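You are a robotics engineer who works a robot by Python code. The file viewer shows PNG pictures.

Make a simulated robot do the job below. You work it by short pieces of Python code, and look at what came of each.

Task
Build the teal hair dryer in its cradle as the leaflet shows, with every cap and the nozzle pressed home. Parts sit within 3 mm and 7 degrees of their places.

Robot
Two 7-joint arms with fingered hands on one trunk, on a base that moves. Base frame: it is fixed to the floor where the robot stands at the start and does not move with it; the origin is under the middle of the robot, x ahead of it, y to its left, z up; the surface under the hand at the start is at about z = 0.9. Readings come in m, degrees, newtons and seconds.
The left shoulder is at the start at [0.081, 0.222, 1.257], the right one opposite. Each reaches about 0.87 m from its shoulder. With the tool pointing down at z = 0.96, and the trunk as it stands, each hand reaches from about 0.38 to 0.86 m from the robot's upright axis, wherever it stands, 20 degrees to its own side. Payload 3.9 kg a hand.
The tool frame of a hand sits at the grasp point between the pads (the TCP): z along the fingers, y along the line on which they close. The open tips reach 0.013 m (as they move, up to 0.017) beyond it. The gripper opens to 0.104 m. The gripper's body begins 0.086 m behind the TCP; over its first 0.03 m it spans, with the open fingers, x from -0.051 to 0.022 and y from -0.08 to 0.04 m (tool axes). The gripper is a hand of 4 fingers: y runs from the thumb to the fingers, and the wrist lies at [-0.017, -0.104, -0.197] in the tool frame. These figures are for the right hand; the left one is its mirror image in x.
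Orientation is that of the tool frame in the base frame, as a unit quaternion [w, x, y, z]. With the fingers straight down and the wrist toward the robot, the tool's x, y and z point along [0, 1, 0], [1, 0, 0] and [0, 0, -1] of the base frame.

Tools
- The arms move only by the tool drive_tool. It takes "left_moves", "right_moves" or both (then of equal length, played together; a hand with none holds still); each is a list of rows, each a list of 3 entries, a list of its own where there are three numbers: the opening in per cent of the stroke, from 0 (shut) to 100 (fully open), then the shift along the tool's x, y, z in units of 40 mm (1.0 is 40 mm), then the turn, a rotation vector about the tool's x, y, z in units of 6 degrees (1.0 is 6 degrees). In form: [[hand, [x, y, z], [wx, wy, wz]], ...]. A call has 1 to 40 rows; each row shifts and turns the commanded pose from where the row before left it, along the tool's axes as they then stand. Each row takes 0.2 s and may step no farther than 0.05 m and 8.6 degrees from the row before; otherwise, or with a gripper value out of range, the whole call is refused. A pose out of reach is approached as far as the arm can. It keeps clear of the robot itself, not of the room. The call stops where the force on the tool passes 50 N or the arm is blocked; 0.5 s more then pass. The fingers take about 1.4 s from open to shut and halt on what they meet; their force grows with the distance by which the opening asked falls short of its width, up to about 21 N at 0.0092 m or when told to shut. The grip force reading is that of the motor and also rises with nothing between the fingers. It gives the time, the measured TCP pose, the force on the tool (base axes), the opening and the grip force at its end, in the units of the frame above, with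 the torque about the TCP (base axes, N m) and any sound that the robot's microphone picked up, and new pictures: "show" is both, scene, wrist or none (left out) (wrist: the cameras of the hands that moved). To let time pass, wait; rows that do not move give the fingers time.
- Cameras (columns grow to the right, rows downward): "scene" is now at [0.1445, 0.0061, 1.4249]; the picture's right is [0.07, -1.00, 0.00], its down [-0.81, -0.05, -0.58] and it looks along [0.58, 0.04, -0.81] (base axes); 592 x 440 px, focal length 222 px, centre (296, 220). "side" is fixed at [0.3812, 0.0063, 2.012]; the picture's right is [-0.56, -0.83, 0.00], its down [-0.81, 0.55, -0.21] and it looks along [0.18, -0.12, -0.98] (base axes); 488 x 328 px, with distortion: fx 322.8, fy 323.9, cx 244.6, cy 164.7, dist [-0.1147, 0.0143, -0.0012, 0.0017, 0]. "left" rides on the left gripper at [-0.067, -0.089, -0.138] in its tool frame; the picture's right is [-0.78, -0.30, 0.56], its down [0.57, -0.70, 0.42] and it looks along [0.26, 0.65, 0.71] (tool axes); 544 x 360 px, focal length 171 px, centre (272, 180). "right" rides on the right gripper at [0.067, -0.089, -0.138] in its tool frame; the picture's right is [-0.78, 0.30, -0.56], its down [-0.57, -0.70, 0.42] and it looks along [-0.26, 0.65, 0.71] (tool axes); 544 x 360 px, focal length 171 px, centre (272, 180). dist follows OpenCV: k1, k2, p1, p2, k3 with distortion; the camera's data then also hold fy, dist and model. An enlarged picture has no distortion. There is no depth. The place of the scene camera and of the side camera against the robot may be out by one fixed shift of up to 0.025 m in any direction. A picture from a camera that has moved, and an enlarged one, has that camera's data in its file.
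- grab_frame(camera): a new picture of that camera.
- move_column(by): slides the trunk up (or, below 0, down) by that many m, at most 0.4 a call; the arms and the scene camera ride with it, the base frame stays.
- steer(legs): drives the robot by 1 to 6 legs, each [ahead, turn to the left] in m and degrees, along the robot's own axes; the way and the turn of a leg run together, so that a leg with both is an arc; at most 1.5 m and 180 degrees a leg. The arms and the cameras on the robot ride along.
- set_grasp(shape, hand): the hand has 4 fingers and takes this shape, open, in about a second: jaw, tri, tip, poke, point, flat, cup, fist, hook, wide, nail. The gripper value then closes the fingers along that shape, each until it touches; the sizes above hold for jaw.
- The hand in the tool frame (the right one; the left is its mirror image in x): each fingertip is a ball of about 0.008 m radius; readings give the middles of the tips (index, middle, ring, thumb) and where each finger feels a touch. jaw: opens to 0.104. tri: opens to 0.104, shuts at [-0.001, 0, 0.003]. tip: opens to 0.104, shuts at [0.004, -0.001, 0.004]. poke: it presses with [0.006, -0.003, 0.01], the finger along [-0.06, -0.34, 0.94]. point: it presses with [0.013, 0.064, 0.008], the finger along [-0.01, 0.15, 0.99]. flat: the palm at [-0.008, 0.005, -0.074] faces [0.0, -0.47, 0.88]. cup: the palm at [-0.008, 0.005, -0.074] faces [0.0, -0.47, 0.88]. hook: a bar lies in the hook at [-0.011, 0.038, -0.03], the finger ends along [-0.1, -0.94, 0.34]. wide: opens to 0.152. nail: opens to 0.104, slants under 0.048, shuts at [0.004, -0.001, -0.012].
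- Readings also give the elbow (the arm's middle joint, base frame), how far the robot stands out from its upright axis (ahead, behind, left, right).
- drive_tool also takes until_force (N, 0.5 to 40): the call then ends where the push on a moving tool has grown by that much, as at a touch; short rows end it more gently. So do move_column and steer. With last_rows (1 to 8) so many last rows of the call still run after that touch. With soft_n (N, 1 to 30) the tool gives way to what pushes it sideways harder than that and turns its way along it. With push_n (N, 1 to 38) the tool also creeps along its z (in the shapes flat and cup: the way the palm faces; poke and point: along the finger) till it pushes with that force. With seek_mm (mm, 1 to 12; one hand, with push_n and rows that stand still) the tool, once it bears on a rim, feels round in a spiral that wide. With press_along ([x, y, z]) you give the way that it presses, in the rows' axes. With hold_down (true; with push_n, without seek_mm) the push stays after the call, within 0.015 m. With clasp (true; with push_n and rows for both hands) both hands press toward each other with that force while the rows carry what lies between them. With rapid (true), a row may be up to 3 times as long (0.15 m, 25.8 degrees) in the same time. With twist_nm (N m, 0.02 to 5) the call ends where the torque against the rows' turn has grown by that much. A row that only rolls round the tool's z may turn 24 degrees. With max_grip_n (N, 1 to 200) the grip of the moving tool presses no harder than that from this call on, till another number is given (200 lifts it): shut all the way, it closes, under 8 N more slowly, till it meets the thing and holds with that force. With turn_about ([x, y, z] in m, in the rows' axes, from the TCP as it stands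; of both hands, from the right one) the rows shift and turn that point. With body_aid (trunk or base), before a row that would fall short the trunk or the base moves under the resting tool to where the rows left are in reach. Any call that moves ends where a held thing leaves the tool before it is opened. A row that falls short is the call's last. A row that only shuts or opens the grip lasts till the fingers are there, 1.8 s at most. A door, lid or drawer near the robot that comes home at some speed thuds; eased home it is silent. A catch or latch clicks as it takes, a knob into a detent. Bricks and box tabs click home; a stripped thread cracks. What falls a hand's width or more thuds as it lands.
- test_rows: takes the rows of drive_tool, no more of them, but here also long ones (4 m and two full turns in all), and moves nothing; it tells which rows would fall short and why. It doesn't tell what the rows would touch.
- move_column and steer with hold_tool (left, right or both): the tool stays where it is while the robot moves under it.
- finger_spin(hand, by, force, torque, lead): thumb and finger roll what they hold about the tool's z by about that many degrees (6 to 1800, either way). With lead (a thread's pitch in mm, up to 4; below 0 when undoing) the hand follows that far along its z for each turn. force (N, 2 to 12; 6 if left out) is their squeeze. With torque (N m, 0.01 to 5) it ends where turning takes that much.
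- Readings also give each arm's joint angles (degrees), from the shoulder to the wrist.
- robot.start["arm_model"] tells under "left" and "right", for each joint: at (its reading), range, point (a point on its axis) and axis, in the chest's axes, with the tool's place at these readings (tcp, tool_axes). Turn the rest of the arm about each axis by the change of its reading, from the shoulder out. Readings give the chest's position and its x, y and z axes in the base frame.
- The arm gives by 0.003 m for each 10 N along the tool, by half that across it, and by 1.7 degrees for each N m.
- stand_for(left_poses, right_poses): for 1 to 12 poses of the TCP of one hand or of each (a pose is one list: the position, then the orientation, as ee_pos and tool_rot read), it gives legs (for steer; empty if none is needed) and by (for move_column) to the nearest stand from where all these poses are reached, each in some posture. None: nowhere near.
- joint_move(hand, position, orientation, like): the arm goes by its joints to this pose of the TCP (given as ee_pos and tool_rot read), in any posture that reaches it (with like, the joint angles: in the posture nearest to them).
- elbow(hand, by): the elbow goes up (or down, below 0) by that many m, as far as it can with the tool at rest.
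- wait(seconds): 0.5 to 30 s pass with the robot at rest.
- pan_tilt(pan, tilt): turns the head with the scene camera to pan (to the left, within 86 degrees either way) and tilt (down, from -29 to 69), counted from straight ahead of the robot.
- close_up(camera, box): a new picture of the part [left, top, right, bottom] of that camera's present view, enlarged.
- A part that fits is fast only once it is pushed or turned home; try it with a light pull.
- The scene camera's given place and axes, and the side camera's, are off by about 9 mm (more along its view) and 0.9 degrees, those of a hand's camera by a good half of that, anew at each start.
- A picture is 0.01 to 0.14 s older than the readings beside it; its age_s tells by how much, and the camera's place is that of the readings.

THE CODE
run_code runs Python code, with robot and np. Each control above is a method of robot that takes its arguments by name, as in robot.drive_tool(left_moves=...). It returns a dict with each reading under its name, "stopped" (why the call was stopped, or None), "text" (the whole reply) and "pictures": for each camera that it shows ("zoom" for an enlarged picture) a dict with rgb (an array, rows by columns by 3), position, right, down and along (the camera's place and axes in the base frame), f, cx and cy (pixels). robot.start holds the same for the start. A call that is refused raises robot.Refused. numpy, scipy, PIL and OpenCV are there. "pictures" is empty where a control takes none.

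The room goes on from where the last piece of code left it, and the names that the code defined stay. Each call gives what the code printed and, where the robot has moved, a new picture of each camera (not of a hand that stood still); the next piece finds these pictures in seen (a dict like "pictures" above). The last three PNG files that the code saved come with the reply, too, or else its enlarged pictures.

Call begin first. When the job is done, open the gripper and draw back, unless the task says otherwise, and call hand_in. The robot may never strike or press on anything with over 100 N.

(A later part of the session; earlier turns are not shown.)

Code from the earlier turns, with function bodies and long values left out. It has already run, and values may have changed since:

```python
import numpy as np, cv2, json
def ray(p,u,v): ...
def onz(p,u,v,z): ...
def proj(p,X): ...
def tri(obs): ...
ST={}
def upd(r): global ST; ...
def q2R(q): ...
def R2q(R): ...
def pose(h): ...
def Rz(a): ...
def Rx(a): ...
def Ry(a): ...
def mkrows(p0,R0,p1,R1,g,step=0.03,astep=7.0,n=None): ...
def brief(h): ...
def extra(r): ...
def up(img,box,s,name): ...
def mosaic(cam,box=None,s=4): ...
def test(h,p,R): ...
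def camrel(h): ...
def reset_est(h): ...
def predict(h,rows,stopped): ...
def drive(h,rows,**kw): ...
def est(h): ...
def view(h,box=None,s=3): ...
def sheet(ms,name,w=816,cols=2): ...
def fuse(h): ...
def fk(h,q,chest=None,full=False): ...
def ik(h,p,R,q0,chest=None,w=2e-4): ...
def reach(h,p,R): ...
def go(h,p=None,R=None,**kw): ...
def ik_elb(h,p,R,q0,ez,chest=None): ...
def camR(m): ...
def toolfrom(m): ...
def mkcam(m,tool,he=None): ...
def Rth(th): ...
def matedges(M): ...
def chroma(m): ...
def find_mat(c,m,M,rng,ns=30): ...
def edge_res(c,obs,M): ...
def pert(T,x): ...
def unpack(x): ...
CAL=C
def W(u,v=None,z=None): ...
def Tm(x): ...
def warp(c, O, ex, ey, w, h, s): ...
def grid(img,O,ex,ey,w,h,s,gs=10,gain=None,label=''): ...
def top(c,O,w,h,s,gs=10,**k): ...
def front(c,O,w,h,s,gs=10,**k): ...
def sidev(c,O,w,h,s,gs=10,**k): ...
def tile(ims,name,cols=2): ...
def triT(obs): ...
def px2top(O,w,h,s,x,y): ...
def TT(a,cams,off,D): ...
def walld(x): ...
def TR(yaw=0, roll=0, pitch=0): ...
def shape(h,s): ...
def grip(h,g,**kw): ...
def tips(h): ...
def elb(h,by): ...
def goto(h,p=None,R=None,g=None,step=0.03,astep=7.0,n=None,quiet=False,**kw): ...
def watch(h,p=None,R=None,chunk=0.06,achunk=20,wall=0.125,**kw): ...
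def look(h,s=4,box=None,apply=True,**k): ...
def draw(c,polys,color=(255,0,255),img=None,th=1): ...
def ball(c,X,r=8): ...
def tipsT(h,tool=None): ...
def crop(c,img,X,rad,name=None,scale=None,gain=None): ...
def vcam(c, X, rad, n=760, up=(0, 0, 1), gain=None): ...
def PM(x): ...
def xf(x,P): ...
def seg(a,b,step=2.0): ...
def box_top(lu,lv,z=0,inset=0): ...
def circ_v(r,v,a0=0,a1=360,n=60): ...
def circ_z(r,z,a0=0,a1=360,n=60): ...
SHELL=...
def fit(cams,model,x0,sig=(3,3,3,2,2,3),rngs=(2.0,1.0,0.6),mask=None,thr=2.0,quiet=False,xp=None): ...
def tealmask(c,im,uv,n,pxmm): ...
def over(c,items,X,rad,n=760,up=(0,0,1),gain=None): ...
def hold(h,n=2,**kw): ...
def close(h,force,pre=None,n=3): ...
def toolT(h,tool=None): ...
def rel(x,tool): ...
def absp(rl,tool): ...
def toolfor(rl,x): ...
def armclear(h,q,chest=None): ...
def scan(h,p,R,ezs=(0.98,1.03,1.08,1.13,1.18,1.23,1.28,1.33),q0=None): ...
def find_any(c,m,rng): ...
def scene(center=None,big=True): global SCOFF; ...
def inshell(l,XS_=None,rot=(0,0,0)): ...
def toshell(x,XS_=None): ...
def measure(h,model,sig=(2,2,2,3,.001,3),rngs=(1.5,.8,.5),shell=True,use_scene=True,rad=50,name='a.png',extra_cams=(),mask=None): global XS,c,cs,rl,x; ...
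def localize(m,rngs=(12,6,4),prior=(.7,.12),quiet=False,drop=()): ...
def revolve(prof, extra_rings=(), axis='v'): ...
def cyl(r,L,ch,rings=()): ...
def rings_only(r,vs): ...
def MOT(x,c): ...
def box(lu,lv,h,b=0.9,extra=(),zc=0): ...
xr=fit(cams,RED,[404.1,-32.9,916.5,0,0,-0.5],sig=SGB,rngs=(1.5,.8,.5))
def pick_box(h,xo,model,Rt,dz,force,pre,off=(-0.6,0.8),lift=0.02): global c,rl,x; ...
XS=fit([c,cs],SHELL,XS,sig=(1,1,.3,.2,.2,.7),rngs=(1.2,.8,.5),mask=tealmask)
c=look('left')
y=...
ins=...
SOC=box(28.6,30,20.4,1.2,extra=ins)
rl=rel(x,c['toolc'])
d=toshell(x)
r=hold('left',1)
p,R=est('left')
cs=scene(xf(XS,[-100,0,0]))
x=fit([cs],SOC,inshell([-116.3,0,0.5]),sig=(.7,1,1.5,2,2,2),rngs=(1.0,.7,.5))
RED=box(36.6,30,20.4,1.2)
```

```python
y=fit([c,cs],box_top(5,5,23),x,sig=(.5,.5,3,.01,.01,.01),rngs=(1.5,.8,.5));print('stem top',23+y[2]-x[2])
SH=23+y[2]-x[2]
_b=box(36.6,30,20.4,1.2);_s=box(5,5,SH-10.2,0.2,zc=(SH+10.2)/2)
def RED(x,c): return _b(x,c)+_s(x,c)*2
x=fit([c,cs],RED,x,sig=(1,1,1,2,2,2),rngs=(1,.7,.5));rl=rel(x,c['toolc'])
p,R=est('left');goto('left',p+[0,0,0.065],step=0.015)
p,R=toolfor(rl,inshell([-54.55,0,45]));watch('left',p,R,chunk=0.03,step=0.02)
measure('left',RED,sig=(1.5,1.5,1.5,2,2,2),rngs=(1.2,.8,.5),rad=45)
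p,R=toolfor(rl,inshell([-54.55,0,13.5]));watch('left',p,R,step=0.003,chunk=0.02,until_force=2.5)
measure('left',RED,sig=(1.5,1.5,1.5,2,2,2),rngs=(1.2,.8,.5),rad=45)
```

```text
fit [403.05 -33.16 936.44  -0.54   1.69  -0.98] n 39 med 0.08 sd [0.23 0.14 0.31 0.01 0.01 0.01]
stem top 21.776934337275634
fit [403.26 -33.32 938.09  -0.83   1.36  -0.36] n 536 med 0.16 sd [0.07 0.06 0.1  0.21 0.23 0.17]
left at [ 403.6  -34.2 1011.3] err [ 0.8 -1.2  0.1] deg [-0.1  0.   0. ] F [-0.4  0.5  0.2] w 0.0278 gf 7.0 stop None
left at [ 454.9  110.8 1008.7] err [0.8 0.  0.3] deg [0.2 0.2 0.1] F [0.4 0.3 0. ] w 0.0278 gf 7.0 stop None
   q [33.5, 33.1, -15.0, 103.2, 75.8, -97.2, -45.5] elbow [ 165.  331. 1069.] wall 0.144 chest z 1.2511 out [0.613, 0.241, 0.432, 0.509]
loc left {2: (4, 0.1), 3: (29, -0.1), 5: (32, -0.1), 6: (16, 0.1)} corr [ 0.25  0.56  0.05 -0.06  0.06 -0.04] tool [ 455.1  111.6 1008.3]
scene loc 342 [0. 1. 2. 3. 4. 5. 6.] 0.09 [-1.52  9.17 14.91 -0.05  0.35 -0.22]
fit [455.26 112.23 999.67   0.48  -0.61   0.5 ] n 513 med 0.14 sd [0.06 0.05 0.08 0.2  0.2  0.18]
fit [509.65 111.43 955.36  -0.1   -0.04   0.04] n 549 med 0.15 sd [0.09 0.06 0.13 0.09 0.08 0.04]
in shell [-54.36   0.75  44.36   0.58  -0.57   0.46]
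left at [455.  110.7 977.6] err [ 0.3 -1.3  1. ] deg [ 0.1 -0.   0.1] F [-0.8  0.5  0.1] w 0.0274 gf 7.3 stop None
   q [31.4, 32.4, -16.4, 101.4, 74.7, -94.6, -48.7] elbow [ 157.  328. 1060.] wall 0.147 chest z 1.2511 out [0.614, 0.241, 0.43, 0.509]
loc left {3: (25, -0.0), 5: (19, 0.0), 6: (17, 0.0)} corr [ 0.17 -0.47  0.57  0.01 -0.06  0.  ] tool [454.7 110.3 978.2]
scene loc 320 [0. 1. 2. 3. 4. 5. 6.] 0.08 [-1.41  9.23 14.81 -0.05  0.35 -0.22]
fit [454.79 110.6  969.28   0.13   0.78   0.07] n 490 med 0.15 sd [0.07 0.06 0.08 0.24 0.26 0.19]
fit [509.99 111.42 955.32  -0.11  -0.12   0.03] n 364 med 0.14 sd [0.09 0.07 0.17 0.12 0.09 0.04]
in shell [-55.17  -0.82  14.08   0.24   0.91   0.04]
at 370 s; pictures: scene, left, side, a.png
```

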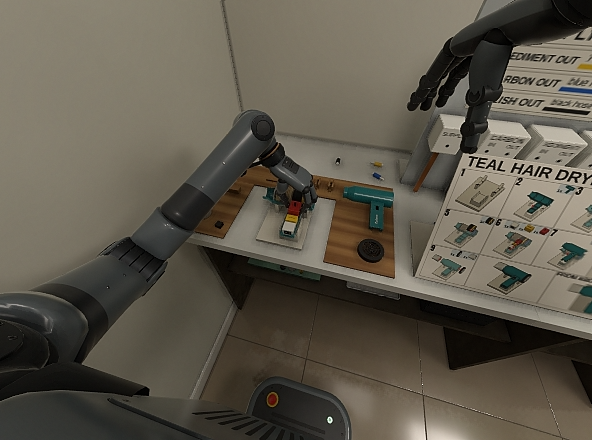

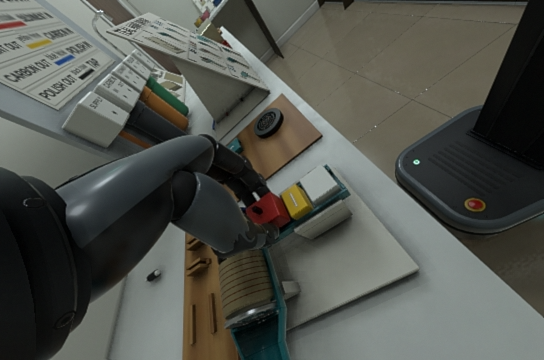

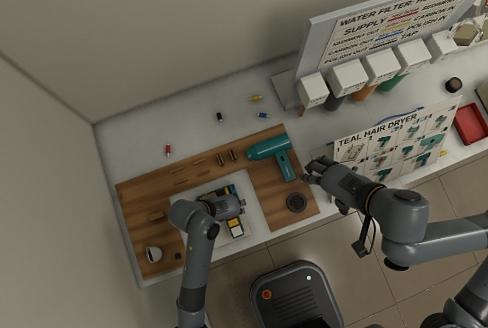

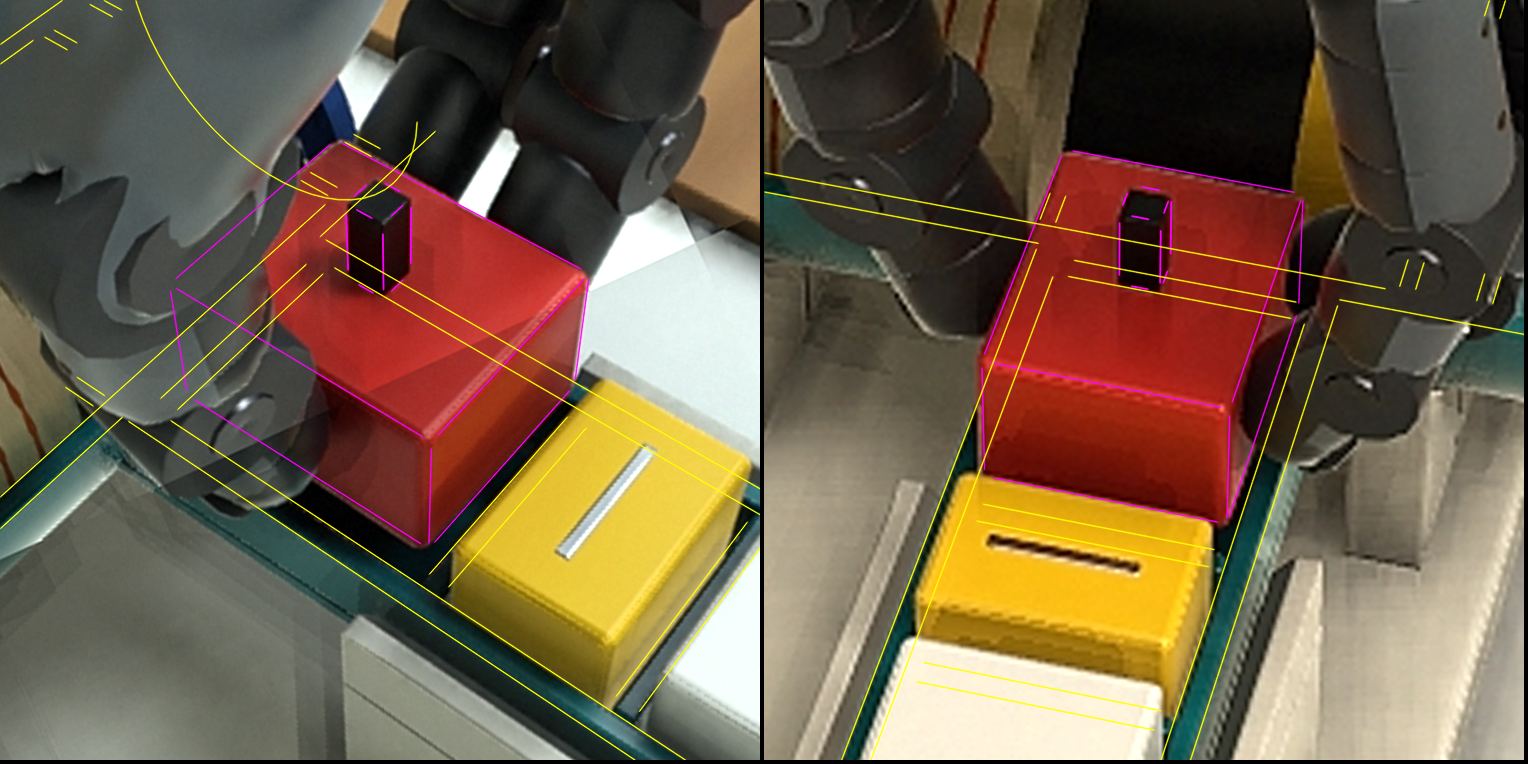

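```python
XS=np.array([509.35,111.42,955.6,-0.1,-0.1,0.03])
z0=Tm(est('left')[0])[2]
p,R=toolfor(rl,inshell([-54.55,0,12]));r=goto('left',p,R,step=0.001,until_force=2)
p,R=toolfor(rl,inshell([-54.55,0,-1]));r=goto('left',p,R,step=0.001,until_force=2)
print('went down',z0-Tm(est('left')[0])[2],ST.get('left_touch'),walld(ST['left_elbow']))
measure('left',RED,sig=(1,1,1,2,2,2),rngs=(1.0,.7,.5),rad=40)
```

```text
left at [454.7 111.2 976.3] err [ 0.7  0.6 -0.6] deg [0.3 0.1 0.1] F [-0.7 -0.7 -0.5] w 0.0274 gf 6.8 stop None
left at [455.  109.6 966.1] err [ 0.5 -1.5  2.7] deg [0.1 0.1 0.1] F [-0.6 -0.1  0.7] w 0.0274 gf 6.2 stop stopped in row 11 (left hand): the force on the tool changed by as much as was asked; the commanded pose now lies on the row's line, as far along as the tool got
went down 12.06701290004105 [[-0.009, 0.0157, 0.0049], [0.0107, 0.0149, 0.0033], None, [0.0002, -0.016, 0.0033]] 0.14476990238425522
loc left {3: (26, -0.1), 5: (17, 0.0), 6: (17, 0.0)} corr [ 0.36  0.1   0.41 -0.02 -0.07  0.01] tool [454.9 110.3 966.6]
scene loc 320 [0. 1. 2. 3. 4. 5. 6.] 0.09 [-1.33  9.23 14.8  -0.05  0.34 -0.22]
fit [454.98 111.1  957.99   0.64  -0.82   0.76] n 465 med 0.15 sd [0.07 0.06 0.08 0.24 0.22 0.18]
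fit [509.65 111.35 955.45  -0.23   0.01   0.03] n 366 med 0.15 sd [0.1  0.08 0.13 0.09 0.07 0.05]
in shell [-54.67  -0.23   2.53   0.86  -0.84   0.72]
at 374 s; pictures: scene, left, side, a.png
```

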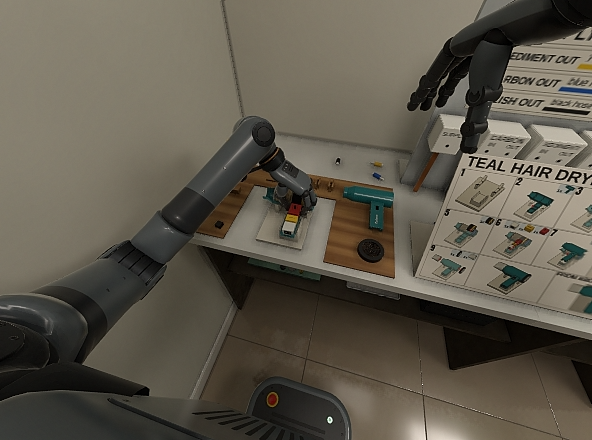

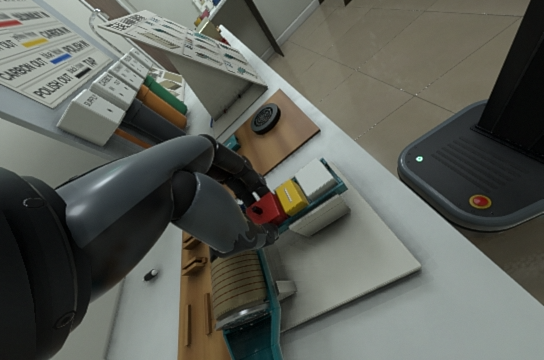

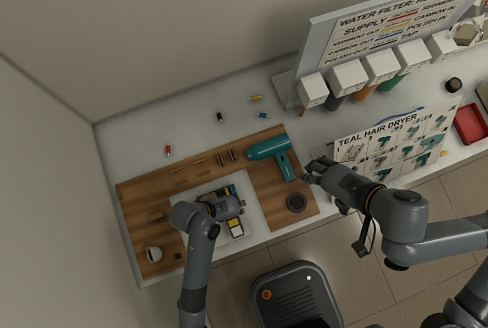

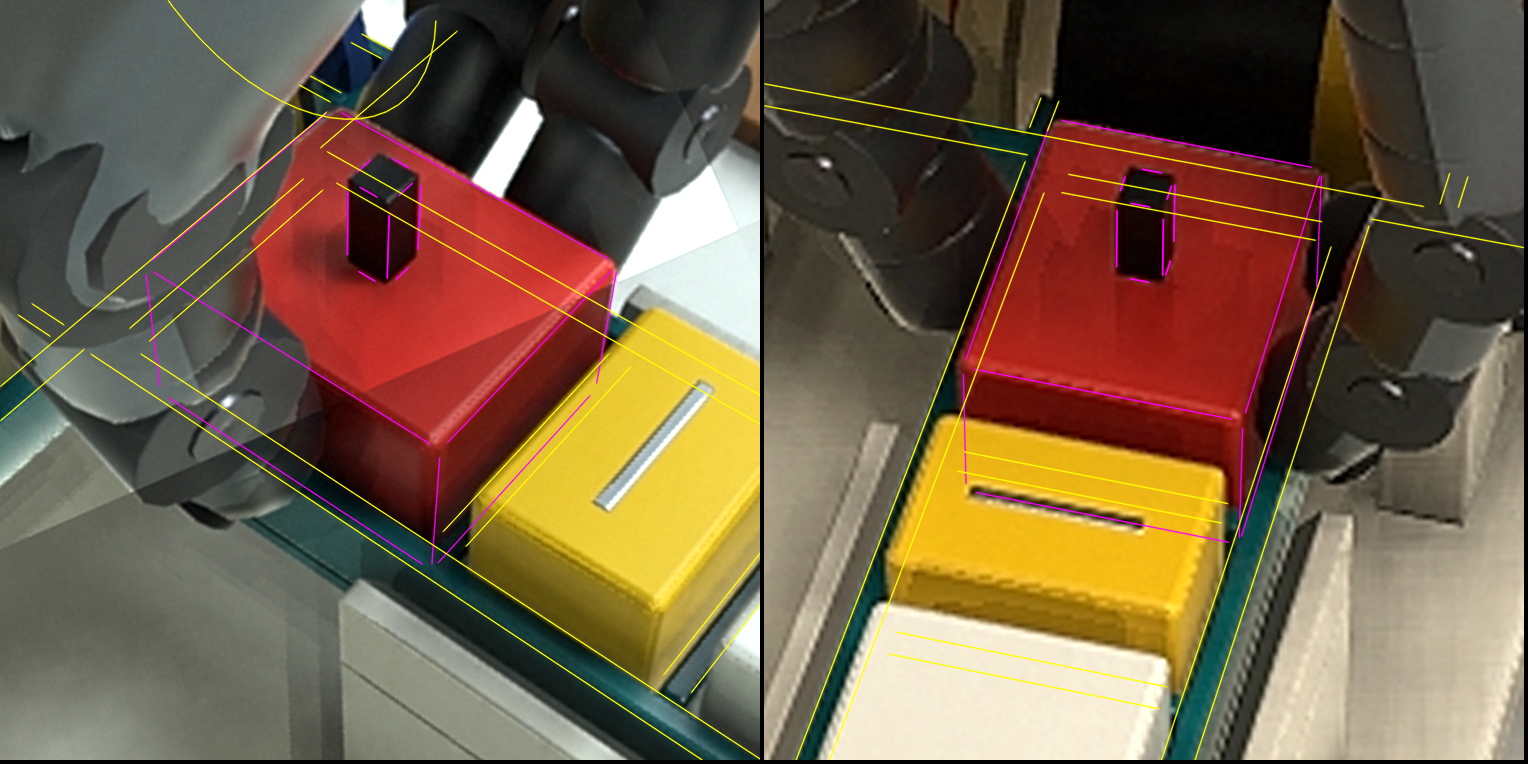

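```python
p,R=est('left');goto('left',p+[0,0,0.0008])
r=grip('left',31);extra(r);r=grip('left',39);extra(r);r=hold('left',1);extra(r)
p,R=est('left');watch('left',p+[0,0,0.055],R,step=0.008,chunk=0.03,until_force=3)
watch('left',W(470,200,1020),TR(-45),chunk=0.04,achunk=15)
ca=look('left')
watch('left',W(490,265,1000),TR(-10),chunk=0.04,achunk=15)
c=look('left');cs=scene(xf(XS,[-80,0,0]));cams=[ca,c,cs]
XS=fit(cams,SHELL,XS,sig=(1,1,.3,.2,.2,.7),rngs=(1.2,.8,.5),mask=tealmask)
def toponly(lu,lv,extra=()): return box_top(lu-.8,lv-.8,9.8,1.5)+list(extra)
its=[]
for nm,mod,u0 in(('red',toponly(36.6,30,[s_+[0,0,SH] for s_ in box_top(5,5)]),-54.55),('yel',toponly(20.2,30,[seg((0.8,-8,10.3),(0.8,8,10.3),1),seg((-0.8,-8,10.3),(-0.8,8,10.3),1)]),-87.35),('soc',toponly(28.6,30),-116.3)):
    y=fit(cams,mod,inshell([u0,0,0.5]),sig=(1,1,1.5,2,2,2),rngs=(1.2,.8,.5),quiet=True);print(nm,toshell(y).round(2));its.append((y,mod))
tile([over(k,its,xf(XS,[-80,0,0]),65,760) for k in(c,cs)],'b.png',2)
```

```text
left at [454.8 110.4 967.4] err [-0.5  0.3 -0. ] deg [0.1 0.1 0. ] F [-0.7  0.  -0.1] w 0.0274 gf 6.7 stop None
left at [ 454.9  110.5 1022.2] err [ 1.9 -0.  -0.3] deg [0.1 0.1 0. ] F [ 0.  -0.9  0.7] w 0.0398 gf 0.1 stop None
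   q [34.5, 33.6, -14.2, 103.8, 77.3, -97.8, -45.1] elbow [ 166.  336. 1074.] wall 0.139 chest z 1.2511 out [0.612, 0.241, 0.433, 0.509]
elbow [ 138.  312. 1037.] wall 0.163 [26.5, 26.9, -3.9, 109.6, 61.1, -99.1, -32.6] None
left at [ 469.7  199.8 1019.8] err [-1.  -0.6 -0.7] deg [-0.3 -0.  -0.2] F [-0.6 -0.4 -0.2] w 0.0402 gf 0.1 stop None
   q [21.4, 27.4, -1.0, 113.8, 50.0, -95.0, -17.1] elbow [ 111.  323. 1028.] wall 0.152 chest z 1.2508 out [0.626, 0.241, 0.417, 0.509]
loc left {1: (47, 0.1), 2: (3, 0.1), 3: (50, -0.1), 5: (42, -0.0), 6: (30, 0.1)} corr [-0.19 -0.86  0.52 -0.08 -0.02 -0.09] tool [ 469.4  198.2 1020.2]
left at [ 490.   265.1 1000. ] err [-0.2  0.3 -0.1] deg [-0.1 -0.2  0.1] F [ 0.   0.3 -0.2] w 0.0402 gf 0.0 stop None
   q [17.0, 24.8, -0.3, 112.8, 26.3, -89.3, 6.3] elbow [  93.  313. 1012.] wall 0.162 chest z 1.2511 out [0.653, 0.241, 0.406, 0.509]
loc left {1: (49, -0.1), 2: (18, 0.2), 3: (6, 0.2), 6: (37, 0.1), 7: (26, 0.0)} corr [ 0.16 -1.08  0.66 -0.03 -0.   -0.02] tool [ 490.4  264.1 1000.8]
scene loc 341 [0. 1. 2. 3. 4. 5. 6.] 0.07 [-1.38  9.16 14.83 -0.05  0.35 -0.22]
fit [509.25 111.39 955.8   -0.16  -0.15   0.08] n 866 med 0.15 sd [0.06 0.04 0.09 0.06 0.07 0.03]
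red [-54.67  -0.3    0.02   0.73   0.15   0.09]
yel [-87.01   0.33   0.5   -0.14  -0.12   0.25]
soc [-116.32   -0.43    0.31    0.39   -1.      1.17]
at 386 s; pictures: scene, left, side, b.png
```

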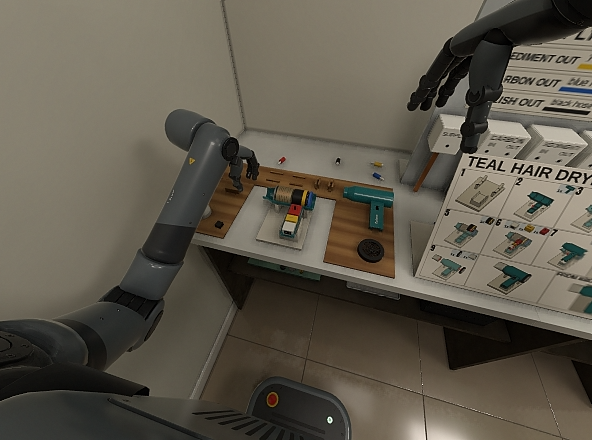

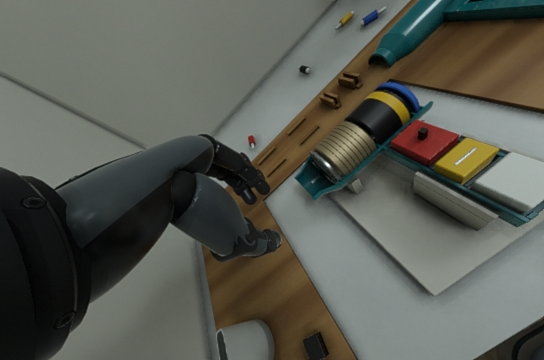

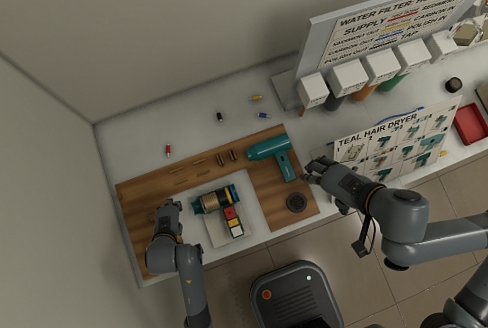

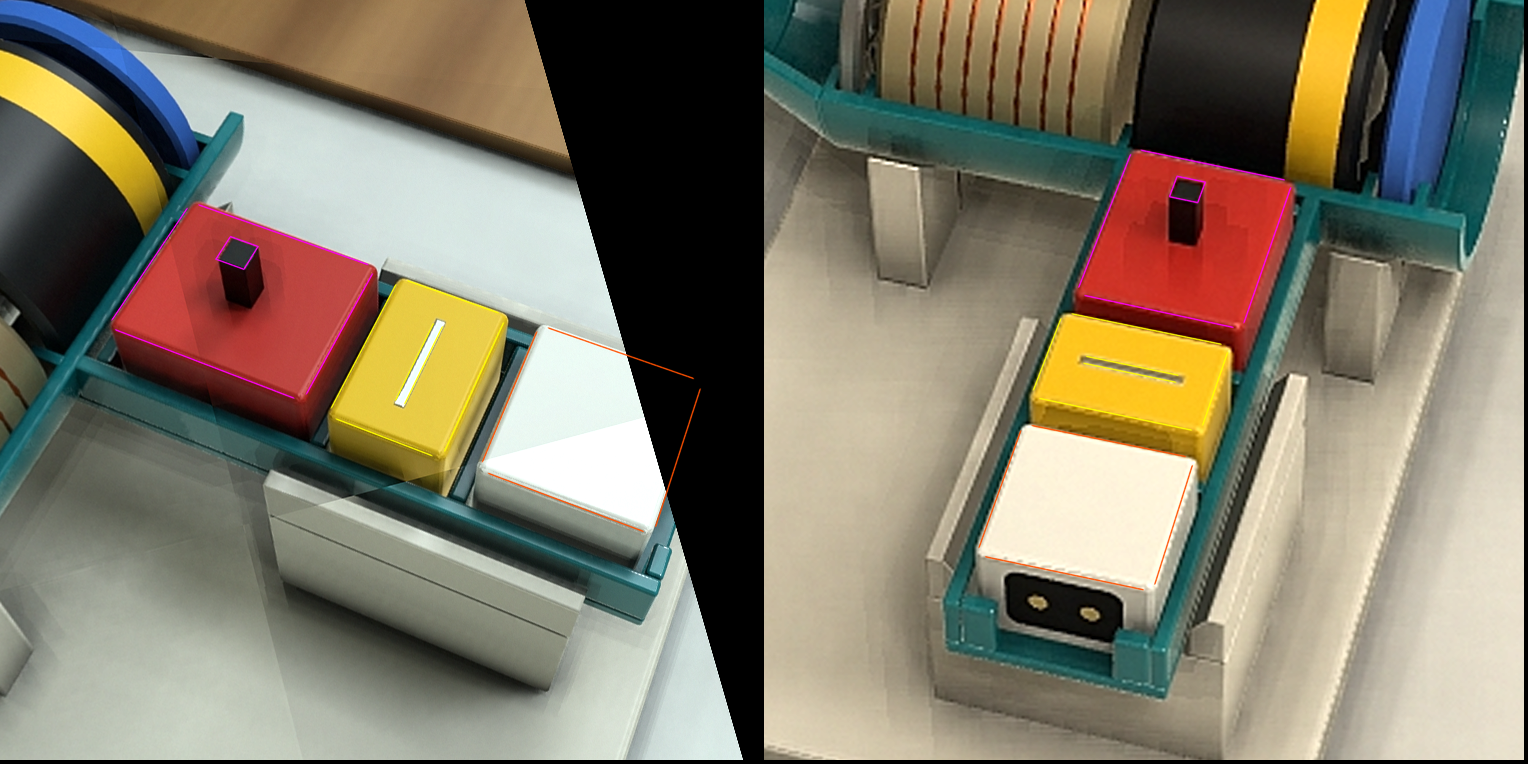

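```python
def TOPM(x,c):
    t,R=PM(x);o=R.T@(Tm(c['position'])-t);out=[]
    out+=[seg((-134,19,13),(-29,19,13)),seg((-134,-19,13),(-29,-19,13)),seg((-134,-18,13),(-134,18,13),1.5)]
    out+=[seg((-63.4,4.5,13),(-45.6,4.5,13),1),seg((-63.4,-4.5,13),(-45.6,-4.5,13),1),seg((-63.5,-4,13),(-63.5,4,13),1),seg((-45.5,-4,13),(-45.5,4,13),1)]
    for s in(1,-1):
        if s*o[1]>19: out.append(seg((-134,s*19,0),(-32,s*19,0)))
    a=np.degrees(np.arctan2(o[2],o[0]));D=np.hypot(o[0],o[2])
    for r,v0,v1 in((31,-44.7,76),(21.8,95.4,107.4)):
        b=np.degrees(np.arccos(r/D));lo,hi=max(0,a-b),min(180,a+b)
        for an in(lo,hi):
            e=np.array([np.cos(np.radians(an)),0,np.sin(np.radians(an))])*r
            if an==180 and r==31: out+=[seg(e+[0,v0,0],e+[0,-20,0]),seg(e+[0,20,0],e+[0,v1,0])]
            else: out.append(seg(e+[0,v0,0],e+[0,v1,0]))
        out.append(circ_v(r,v0,lo,hi,40));out.append(circ_v(r,v1,lo,hi,40))
    return out
xt=fit([CAL[8],CAL[13],CAL[0],CAL[6],CAL[14]],TOPM,[621.2,-119.9,906.4,0,0,0],sig=(2,2,1,.5,.5,1),mask=tealmask,rngs=(1.5,.8,.5))
reset_est('right');go('right',W(350,-230,1340),TR(20))
watch('left',W(520,200,1045),TR(0));grip('left',76)
watch('left',W(615,-85,1030),TR(0),chunk=0.08)
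print(armclear('left',ST['left_joint angles']))
go('left',W(622,-85.5,965),TR(0),step=0.012)
c=look('left');cs=scene(xt[:3]+[-30,20,10]);x=fit([c,cs],TOPM,xt,sig=(2,2,.3,.3,.3,1),mask=tealmask,rngs=(1.5,.8,.5))
tile([over(k,[(x,TOPM)],xf(x,[-40,20,10]),100,760) for k in(c,cs)],'b.png',2)
```

```text
fit [ 621.25 -119.45  907.2    -0.08   -0.47    0.44] n 1331 med 0.15 sd [0.05 0.06 0.09 0.05 0.07 0.04]
right at [ 349.3 -228.8 1340.1] err [-1.1  2.1  0.2] deg [-0.1 -0.1 -0.2] F [-0.4  0.2  0.2] w 0.1038 gf 0.1 stop None
   q [88.2, 101.6, -40.6, 129.3, 111.3, -81.3, 38.1] elbow [-0.0747, -0.4996, 1.3767] chest z 1.2511
left at [ 519.7  200.2 1045. ] err [-1.7  0.8 -0.1] deg [-0.3 -0.   0. ] F [-0.3 -0.2 -0.1] w 0.0402 gf 0.1 stop None
   q [27.9, 20.4, -8.7, 109.4, 15.1, -96.2, 22.0] elbow [ 147.  281. 1026.] wall 0.194 chest z 1.2511 out [0.679, 0.241, 0.373, 0.555]
left at [ 615.1  -85.1 1029.9] err [ 0.4 -0.4 -0.4] deg [-0.   0.2 -0.1] F [0.3 0.1 0.4] w 0.08 gf 0.0 stop None
   q [65.7, 8.6, -47.3, 63.5, 24.1, -79.1, 55.6] elbow [ 257.  164. 1150.] wall 0.311 chest z 1.2513 out [0.787, 0.241, 0.288, 0.555]
(41, 193)
left at [622.  -85.1 964.6] err [ 0.1  1.4 -1.6] deg [-0.   0.2 -0.1] F [-0.2 -0.1  0. ] w 0.08 gf 0.1 stop None
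   q [62.6, 5.9, -50.3, 56.2, 21.6, -70.7, 56.6] elbow [0.276, 0.096, 1.1293] chest z 1.2524
loc left {2: (43, 0.1), 3: (12, -0.7), 5: (22, -0.7), 6: (26, 0.1)} corr [-0.87  0.38  0.91  0.07  0.14  0.04] tool [621.3 -84.6 965.5]
scene loc 281 [1. 2. 3. 4. 5. 6. 7.] 0.06 [-1.79  9.21 15.03 -0.05  0.38 -0.22]
fit [ 620.72 -119.5   907.5     0.      0.      0.02] n 404 med 0.12 sd [0.13 0.08 0.14 0.17 0.09 0.05]
at 398 s; pictures: scene, right, left, side, b.png
```

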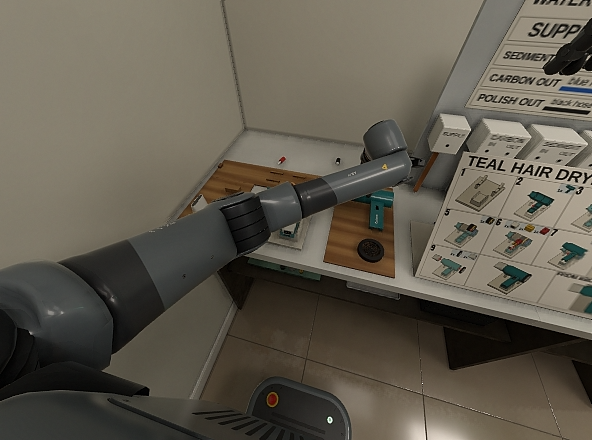

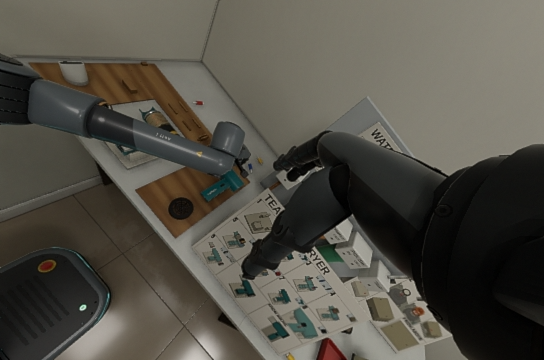

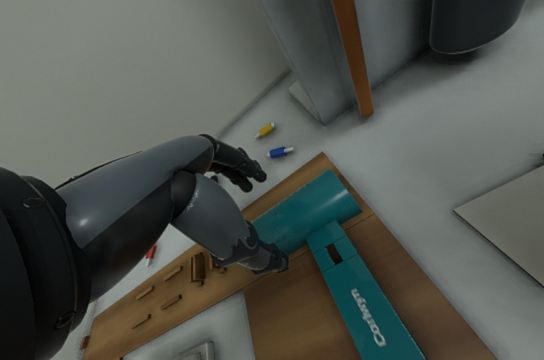

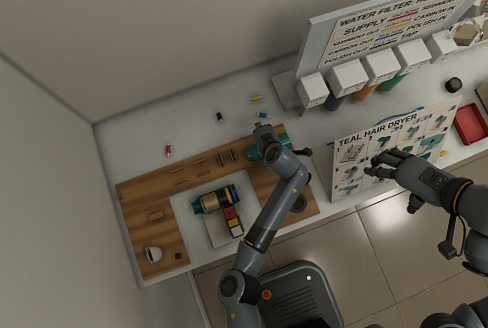

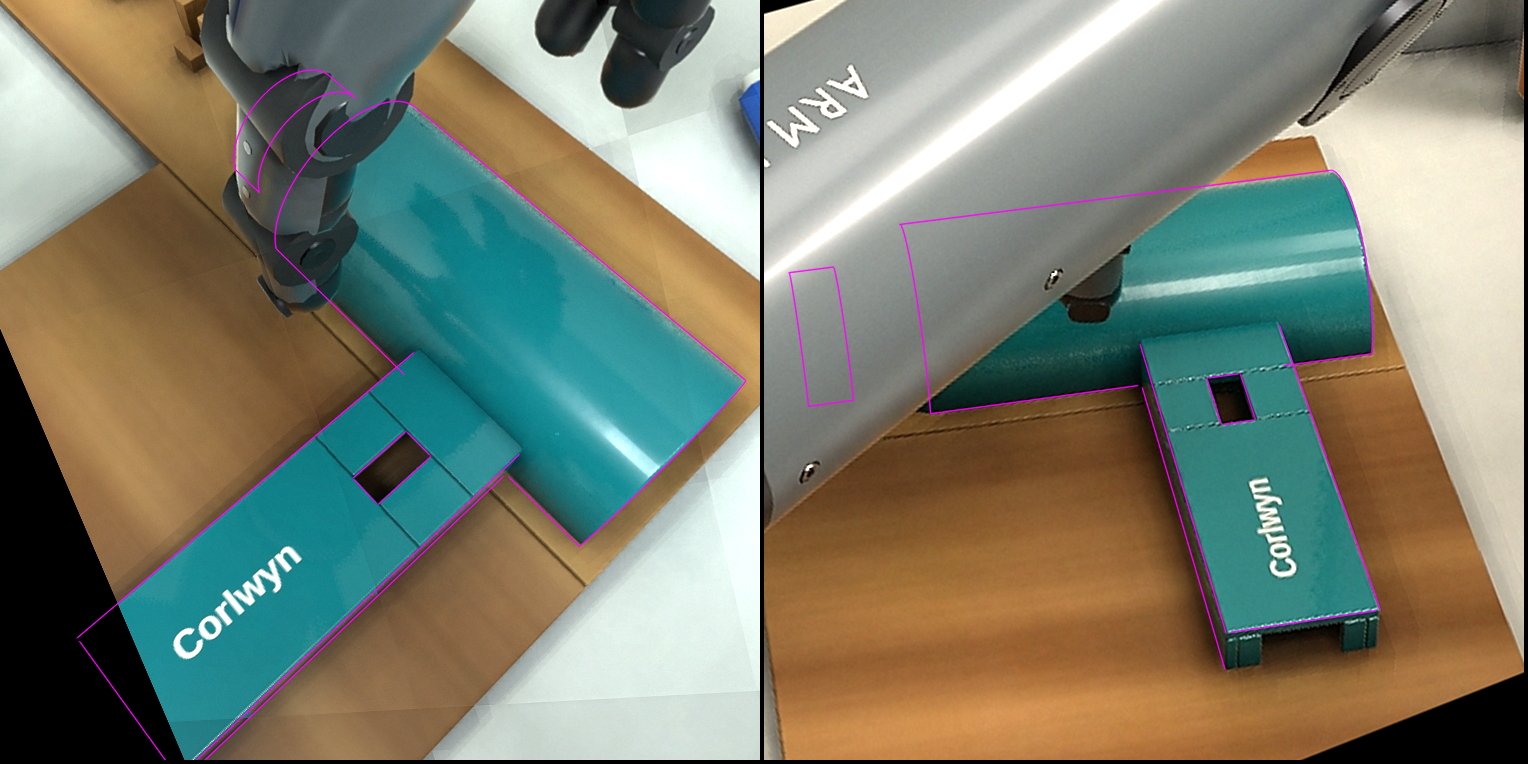

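```python
xt=x.copy()
r=go('left',W(621.9,-86.8,921),TR(0),step=0.004,until_force=3)
c=look('left');x=fit([c],TOPM,xt,sig=(2,2,.1,.1,.1,1),mask=tealmask,rngs=(1.5,.8,.5));rl=rel(x,c['toolc'])
print(tipsT('left'))
if np.abs(x-xt)[:2].max()<1.5 and not r['stopped']:
    close('left',12,pre=65,n=3)
    p,R=est('left');goto('left',p+[0,0,0.015],step=0.003)
    measure('left',TOPM,sig=(2,2,2,3,3,2),rngs=(2.5,1.5,.8,.5),shell=False,rad=100,mask=tealmask)
```

```text
left at [622.3 -86.9 920.6] err [ 2.1 -0.6 -2.2] deg [ 0.  -0.3  0.1] F [ 0.1  0.2 -0.2] w 0.08 gf 0.0 stop None
   q [61.0, 3.2, -52.8, 49.8, 19.5, -64.4, 58.2] elbow [0.2657, 0.0863, 1.1215] chest z 1.2524
loc left {2: (23, -0.1), 3: (9, -0.3), 5: (19, -0.7), 6: (16, -0.1)} corr [-0.27 -0.33  1.33  0.11 -0.01  0.01] tool [622.4 -87.9 921.5]
fit [ 621.34 -119.59  907.45   -0.09   -0.06   -0.2 ] n 199 med 0.11 sd [0.1  0.06 0.09 0.09 0.09 0.05]
[[669.9216 -99.2764 917.9541]
 [669.1332 -76.9755 917.6932]
 [616.2115 -57.9551 975.1077]
 [573.6261 -86.7307 918.5576]]
closed w 0.052 gf 12.0 F [ 0.3 -0.6 -0.3] tips [[-9.7, 33.0, 4.0], [11.4, 32.7, 3.7], [29.9, -6.9, -59.3], [0.6, -36.1, 3.0]] None
left_touch [[-0.0095, 0.0288, 0.005], [0.0112, 0.0284, 0.0051], None, [0.0005, -0.0303, 0.0035]]
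left at [623.1 -87.7 935.8] err [ 1.4 -0.5  0.7] deg [-0.  -0.1  0.1] F [-0.  -0.3 -0.7] w 0.0515 gf 11.7 stop None
loc left {2: (31, -0.1), 3: (10, -0.7), 5: (20, -0.6), 6: (18, 0.0)} corr [-0.56  0.33  1.07  0.1   0.06 -0.  ] tool [622.7 -87.4 937.2]
scene loc 297 [0. 1. 2. 3. 4. 5. 6. 7.] 0.06 [-1.85  9.43 14.9  -0.04  0.38 -0.24]
fit [ 620.78 -119.28  922.51    0.6    -0.12    0.22] n 376 med 0.09 sd [0.11 0.06 0.13 0.12 0.08 0.05]
at 405 s; pictures: scene, left, side, a.png
```

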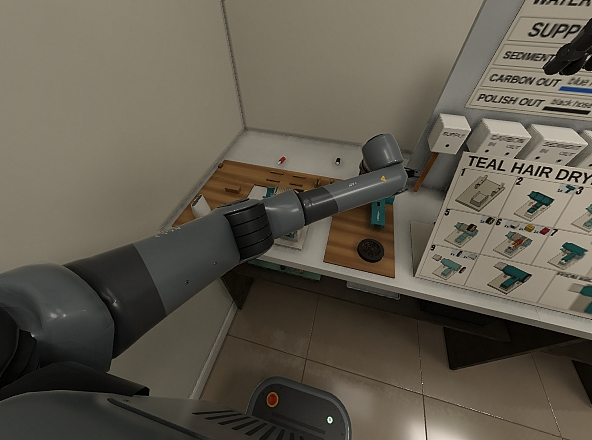

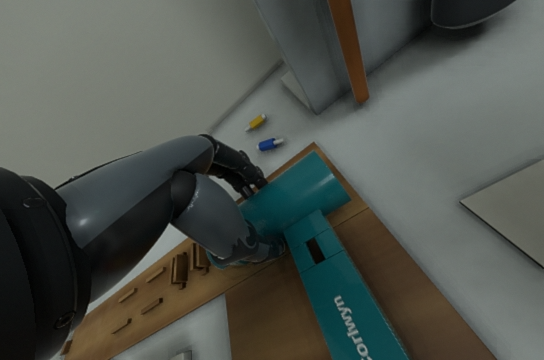

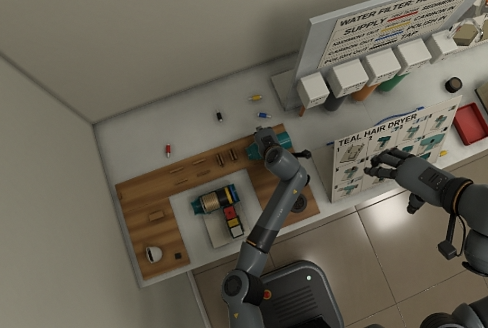

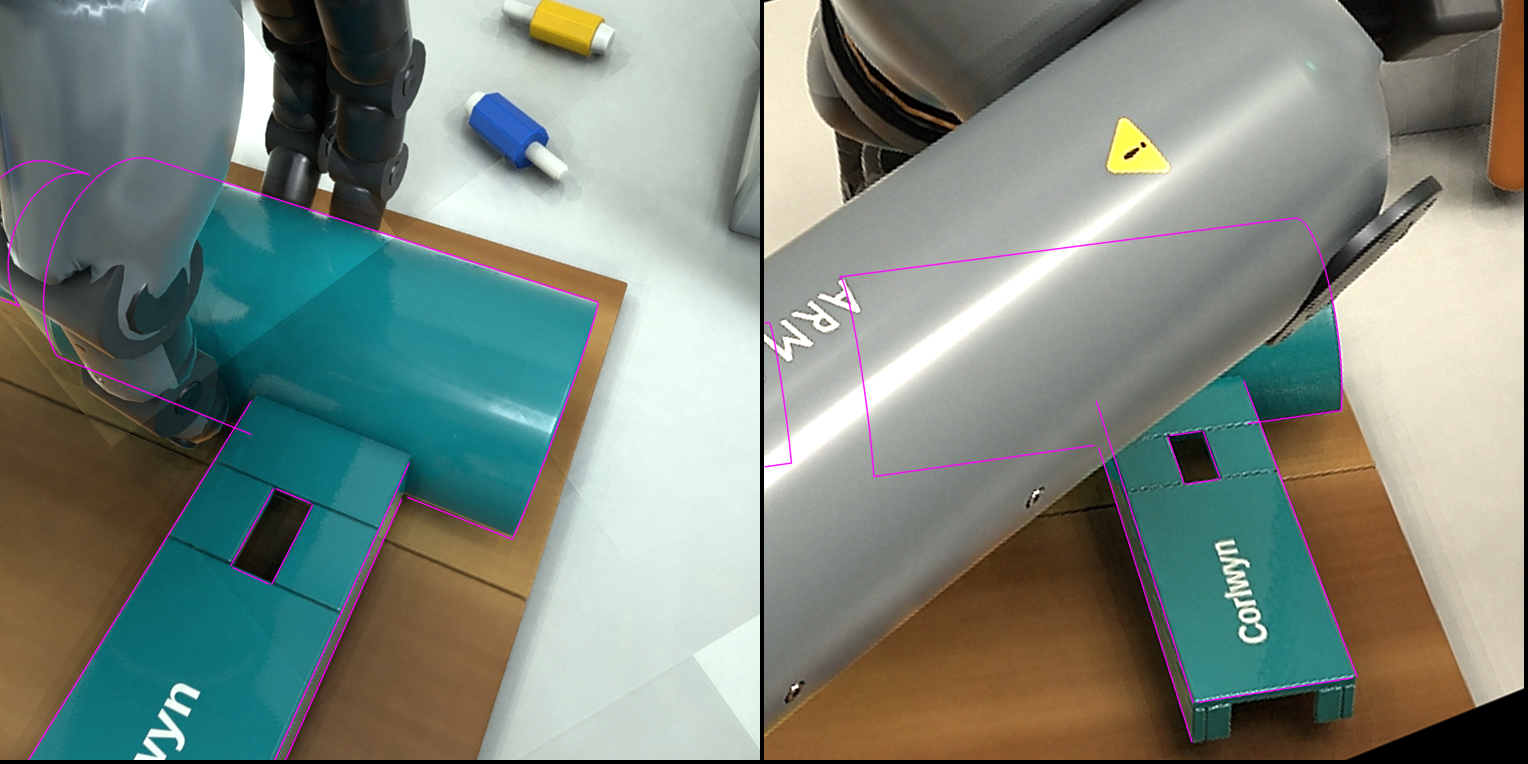

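```python
p,R=est('left');goto('left',p+[0,0,0.085],step=0.012)
XS=np.array([509.25,111.39,955.8,-0.1,-0.1,0.08])
p,R=toolfor(rl,inshell([0,0,52]));watch('left',p,R,chunk=0.07,step=0.018)
p,R=toolfor(rl,inshell([0,0,32]));watch('left',p,R,step=0.006)
measure('left',TOPM,sig=(2,2,2,2,2,2),rngs=(1.5,.8,.5),shell=False,rad=100,mask=tealmask);print(toshell(x).round(2))
p,R=toolfor(rl,inshell([0,0,19]));goto('left',p,R,step=0.002,until_force=2.5)
measure('left',TOPM,sig=(1,1,1,1,1,1),rngs=(1.2,.8,.5),shell=False,rad=100,mask=tealmask);print(toshell(x).round(2))
tile([over(k,[(x,TOPM),(XS,SHELL)],xf(XS,[-50,10,10]),95,760) for k in(c,cs)],'a.png',2)
```

```text
left at [ 622.6  -87.2 1021.7] err [-0.6  0.8 -2.4] deg [-0.  -0.2 -0. ] F [ 0.5  0.5 -0.1] w 0.0515 gf 12.3 stop None
left at [ 511.3  143.5 1022.2] err [0.4 0.  0.2] deg [-0.1 -0.   0.2] F [ 0.5 -0.4 -0.9] w 0.0515 gf 12.0 stop None
   q [33.0, 42.8, -32.1, 113.7, 29.3, -85.8, 49.1] elbow [ 152.  368. 1087.] wall 0.107 chest z 1.2537 out [0.675, 0.241, 0.468, 0.556]
elbow [ 152.  346. 1067.] wall 0.129 [31.0, 37.4, -28.3, 112.9, 25.5, -88.3, 44.8] None
left at [ 511.1  143.6 1002. ] err [-0.3  0.3 -0.3] deg [-0.1 -0.   0.2] F [0.6 0.4 0.2] w 0.0517 gf 12.3 stop None
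   q [29.2, 37.3, -29.5, 112.0, 24.0, -85.7, 45.0] elbow [ 144.  353. 1063.] wall 0.122 chest z 1.2536 out [0.675, 0.241, 0.449, 0.556]
loc left {1: (26, 0.2), 2: (7, 0.1), 3: (22, -0.0), 5: (9, -0.2), 6: (29, 0.1), 7: (28, 0.1)} corr [ 0.2   0.39  1.13  0.01  0.06 -0.03] tool [ 511.   143.7 1003.4]
scene loc 298 [0. 1. 2. 3. 4. 5. 6. 7.] 0.06 [-1.61  8.97 14.88 -0.07  0.37 -0.22]
fit [509.75 111.57 987.99   0.3   -0.02   0.19] n 464 med 0.17 sd [0.13 0.09 0.19 0.14 0.07 0.05]
[ 0.56  0.12 32.18  0.4   0.08  0.11]
left at [510.8 143.7 989.8] err [ 1.5  0.4 -1. ] deg [-0.1 -0.1  0.2] F [0.8 0.4 0.1] w 0.0513 gf 11.7 stop None
loc left {1: (24, 0.2), 2: (7, 0.1), 3: (20, -0.2), 5: (8, -0.1), 6: (30, 0.1), 7: (27, 0.0)} corr [ 0.21  0.01  0.73 -0.03  0.03  0.  ] tool [511.2 143.2 990.3]
scene loc 300 [0. 1. 2. 3. 4. 5. 6. 7.] 0.07 [-1.68  8.99 14.88 -0.07  0.37 -0.23]
fit [510.1  110.94 975.32  -0.86   0.02   0.08] n 441 med 0.14 sd [0.12 0.08 0.18 0.12 0.07 0.05]
[ 0.88 -0.49 19.52 -0.76  0.12 -0.  ]
at 415 s; pictures: scene, left, side, a.png
```

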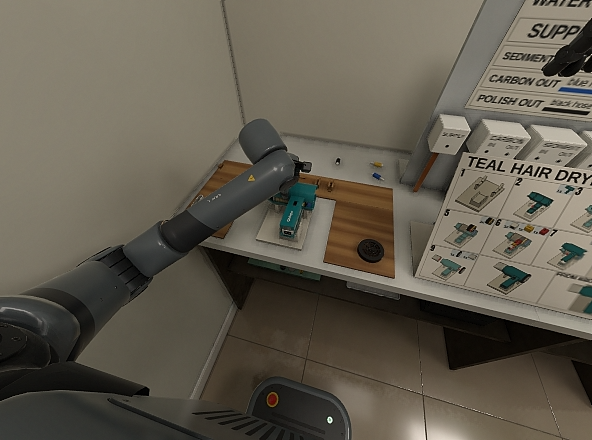

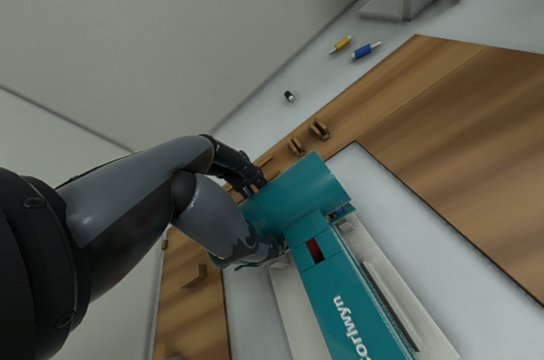

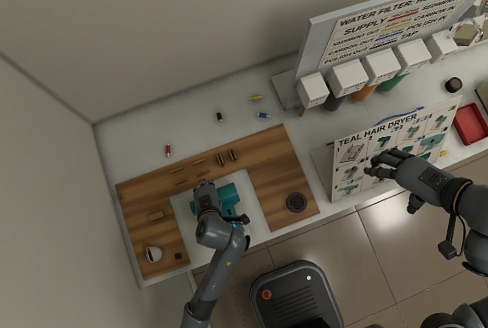

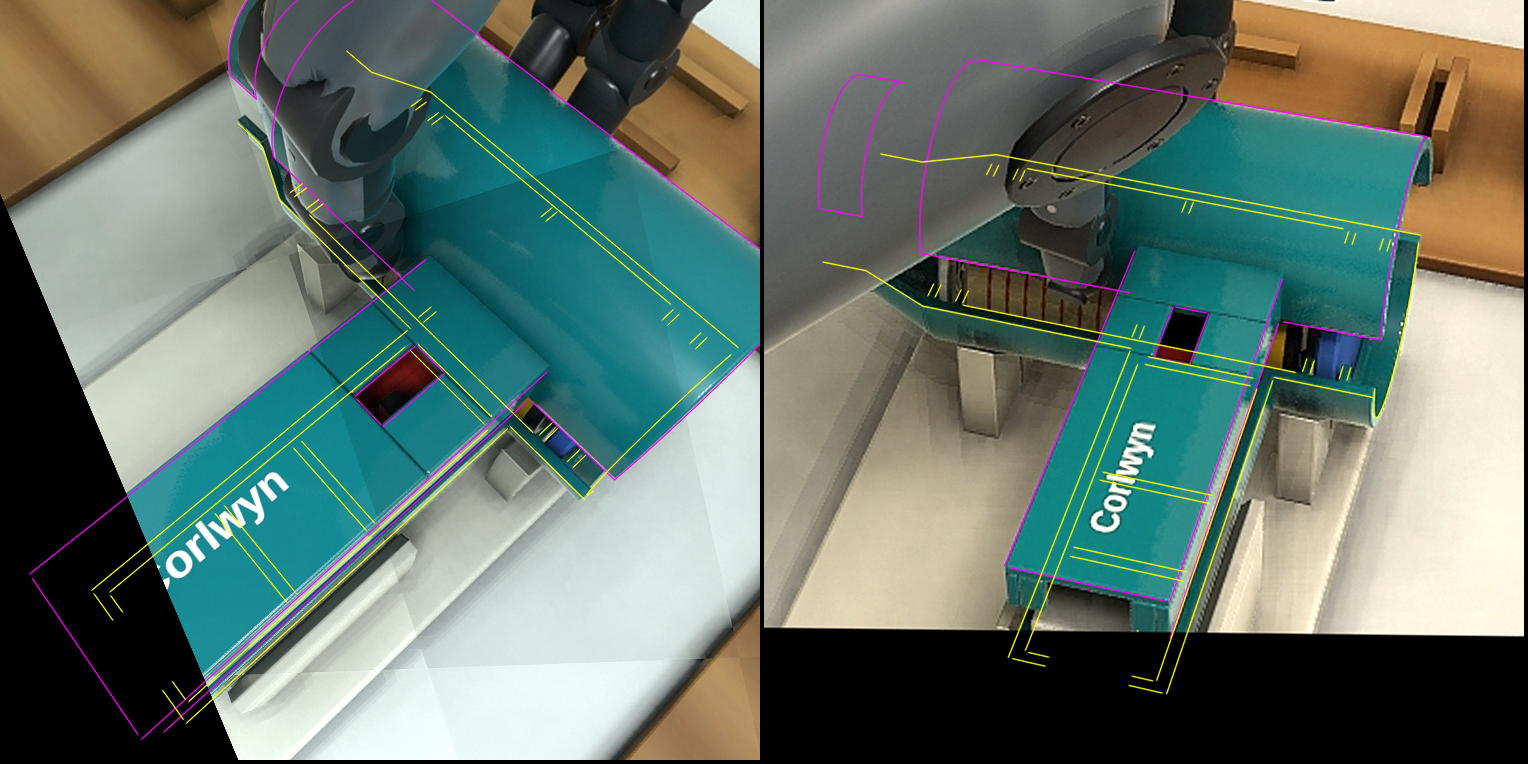

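```python
def scene2(center,span):
    # sharper, wider view: pose from the mat, picture from a 6x mosaic
    c_=scene();c0=robot.grab_frame(camera='scene')['pictures']['scene']
    u=(proj(c_,W(center))[0]-[c_['cx'],c_['cy']])*c0['f']/c_['f']+[c0['cx'],c0['cy']]
    m=mosaic('scene',(u[0]-span[0],u[1]-span[1],u[0]+span[0],u[1]+span[1]),6)
    m.update({k:c_[k] for k in('position','right','down','along')});m['id']='scene';return m
def meas_top():
    global c,cs,x,rl
    c=look('left');cs=scene2(xf(XS,[-50,10,10]),(49,73));x=fit([c,cs],TOPM,absp(rl,c['toolc']),sig=(1,1,1,.5,.5,1),rngs=(1.2,.8,.5),mask=tealmask);rl=rel(x,c['toolc']);print('in shell',toshell(x).round(2))
    tile([over(k,[(x,TOPM),(XS,SHELL)],xf(XS,[-50,10,10]),95,760) for k in(c,cs)],'a.png',2)
x[3]=-0.3;rl=rel(x,c['toolc'])
p,R=toolfor(rl,inshell([0,0,12.5]));r=goto('left',p,R,step=0.001,until_force=2.5)
meas_top()
if not r['stopped']:
    z0=Tm(est('left')[0])[2]
    p,R=toolfor(rl,inshell([0,0,-3]));r=goto('left',p,R,step=0.001,until_force=3)
    print('went down',z0-Tm(est('left')[0])[2],ST.get('left_touch'),walld(ST['left_elbow']))
    meas_top()
```

```text
left at [510.1 143.7 983.1] err [-1.1  0.1 -1.8] deg [-0.1 -0.   0.1] F [0.2 0.5 0.1] w 0.0513 gf 12.5 stop None
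loc left {1: (25, 0.2), 2: (7, 0.2), 3: (20, 0.1), 5: (7, -0.1), 6: (30, 0.2), 7: (27, 0.1)} corr [ 0.15  0.19  0.06 -0.07  0.14 -0.  ] tool [510.  143.6 982.6]
scene loc 294 [0. 1. 2. 3. 4. 5. 6. 7.] 0.07 [-1.66  9.06 14.93 -0.06  0.37 -0.23]
fit [508.89 111.36 967.54  -0.76   0.04   0.07] n 444 med 0.1 sd [0.11 0.08 0.16 0.11 0.07 0.04]
in shell [-0.34 -0.05 11.74 -0.66  0.14 -0.01]
left at [510.  144.1 970.4] err [-0.3  0.6  2.2] deg [ 0.1 -0.2  0.2] F [-1.4 -0.2  1.2] w 0.0512 gf 12.2 stop stopped in row 15 (left hand): the force on the tool changed by as much as was asked; the commanded pose now lies on the row's line, as far along as the tool got
went down 12.20861618843685 [[-0.0104, 0.0279, 0.005], [0.0112, 0.028, 0.0042], None, [0.0007, -0.0303, 0.0039]] 0.12853077527190568
loc left {1: (25, 0.3), 2: (8, 0.2), 3: (14, 0.1), 5: (5, -0.2), 6: (29, 0.1), 7: (26, 0.1)} corr [ 0.08  0.08  0.53 -0.04  0.13 -0.08] tool [510.1 143.6 971.2]
scene loc 290 [0. 1. 2. 3. 4. 5. 6. 7.] 0.07 [-1.61  9.29 14.93 -0.05  0.37 -0.23]
fit [509.06 111.75 955.62   0.17  -0.14  -0.03] n 376 med 0.11 sd [0.13 0.08 0.17 0.13 0.07 0.04]
in shell [-0.19  0.36 -0.18  0.27 -0.04 -0.11]
at 421 s; pictures: scene, left, side, a.png
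```

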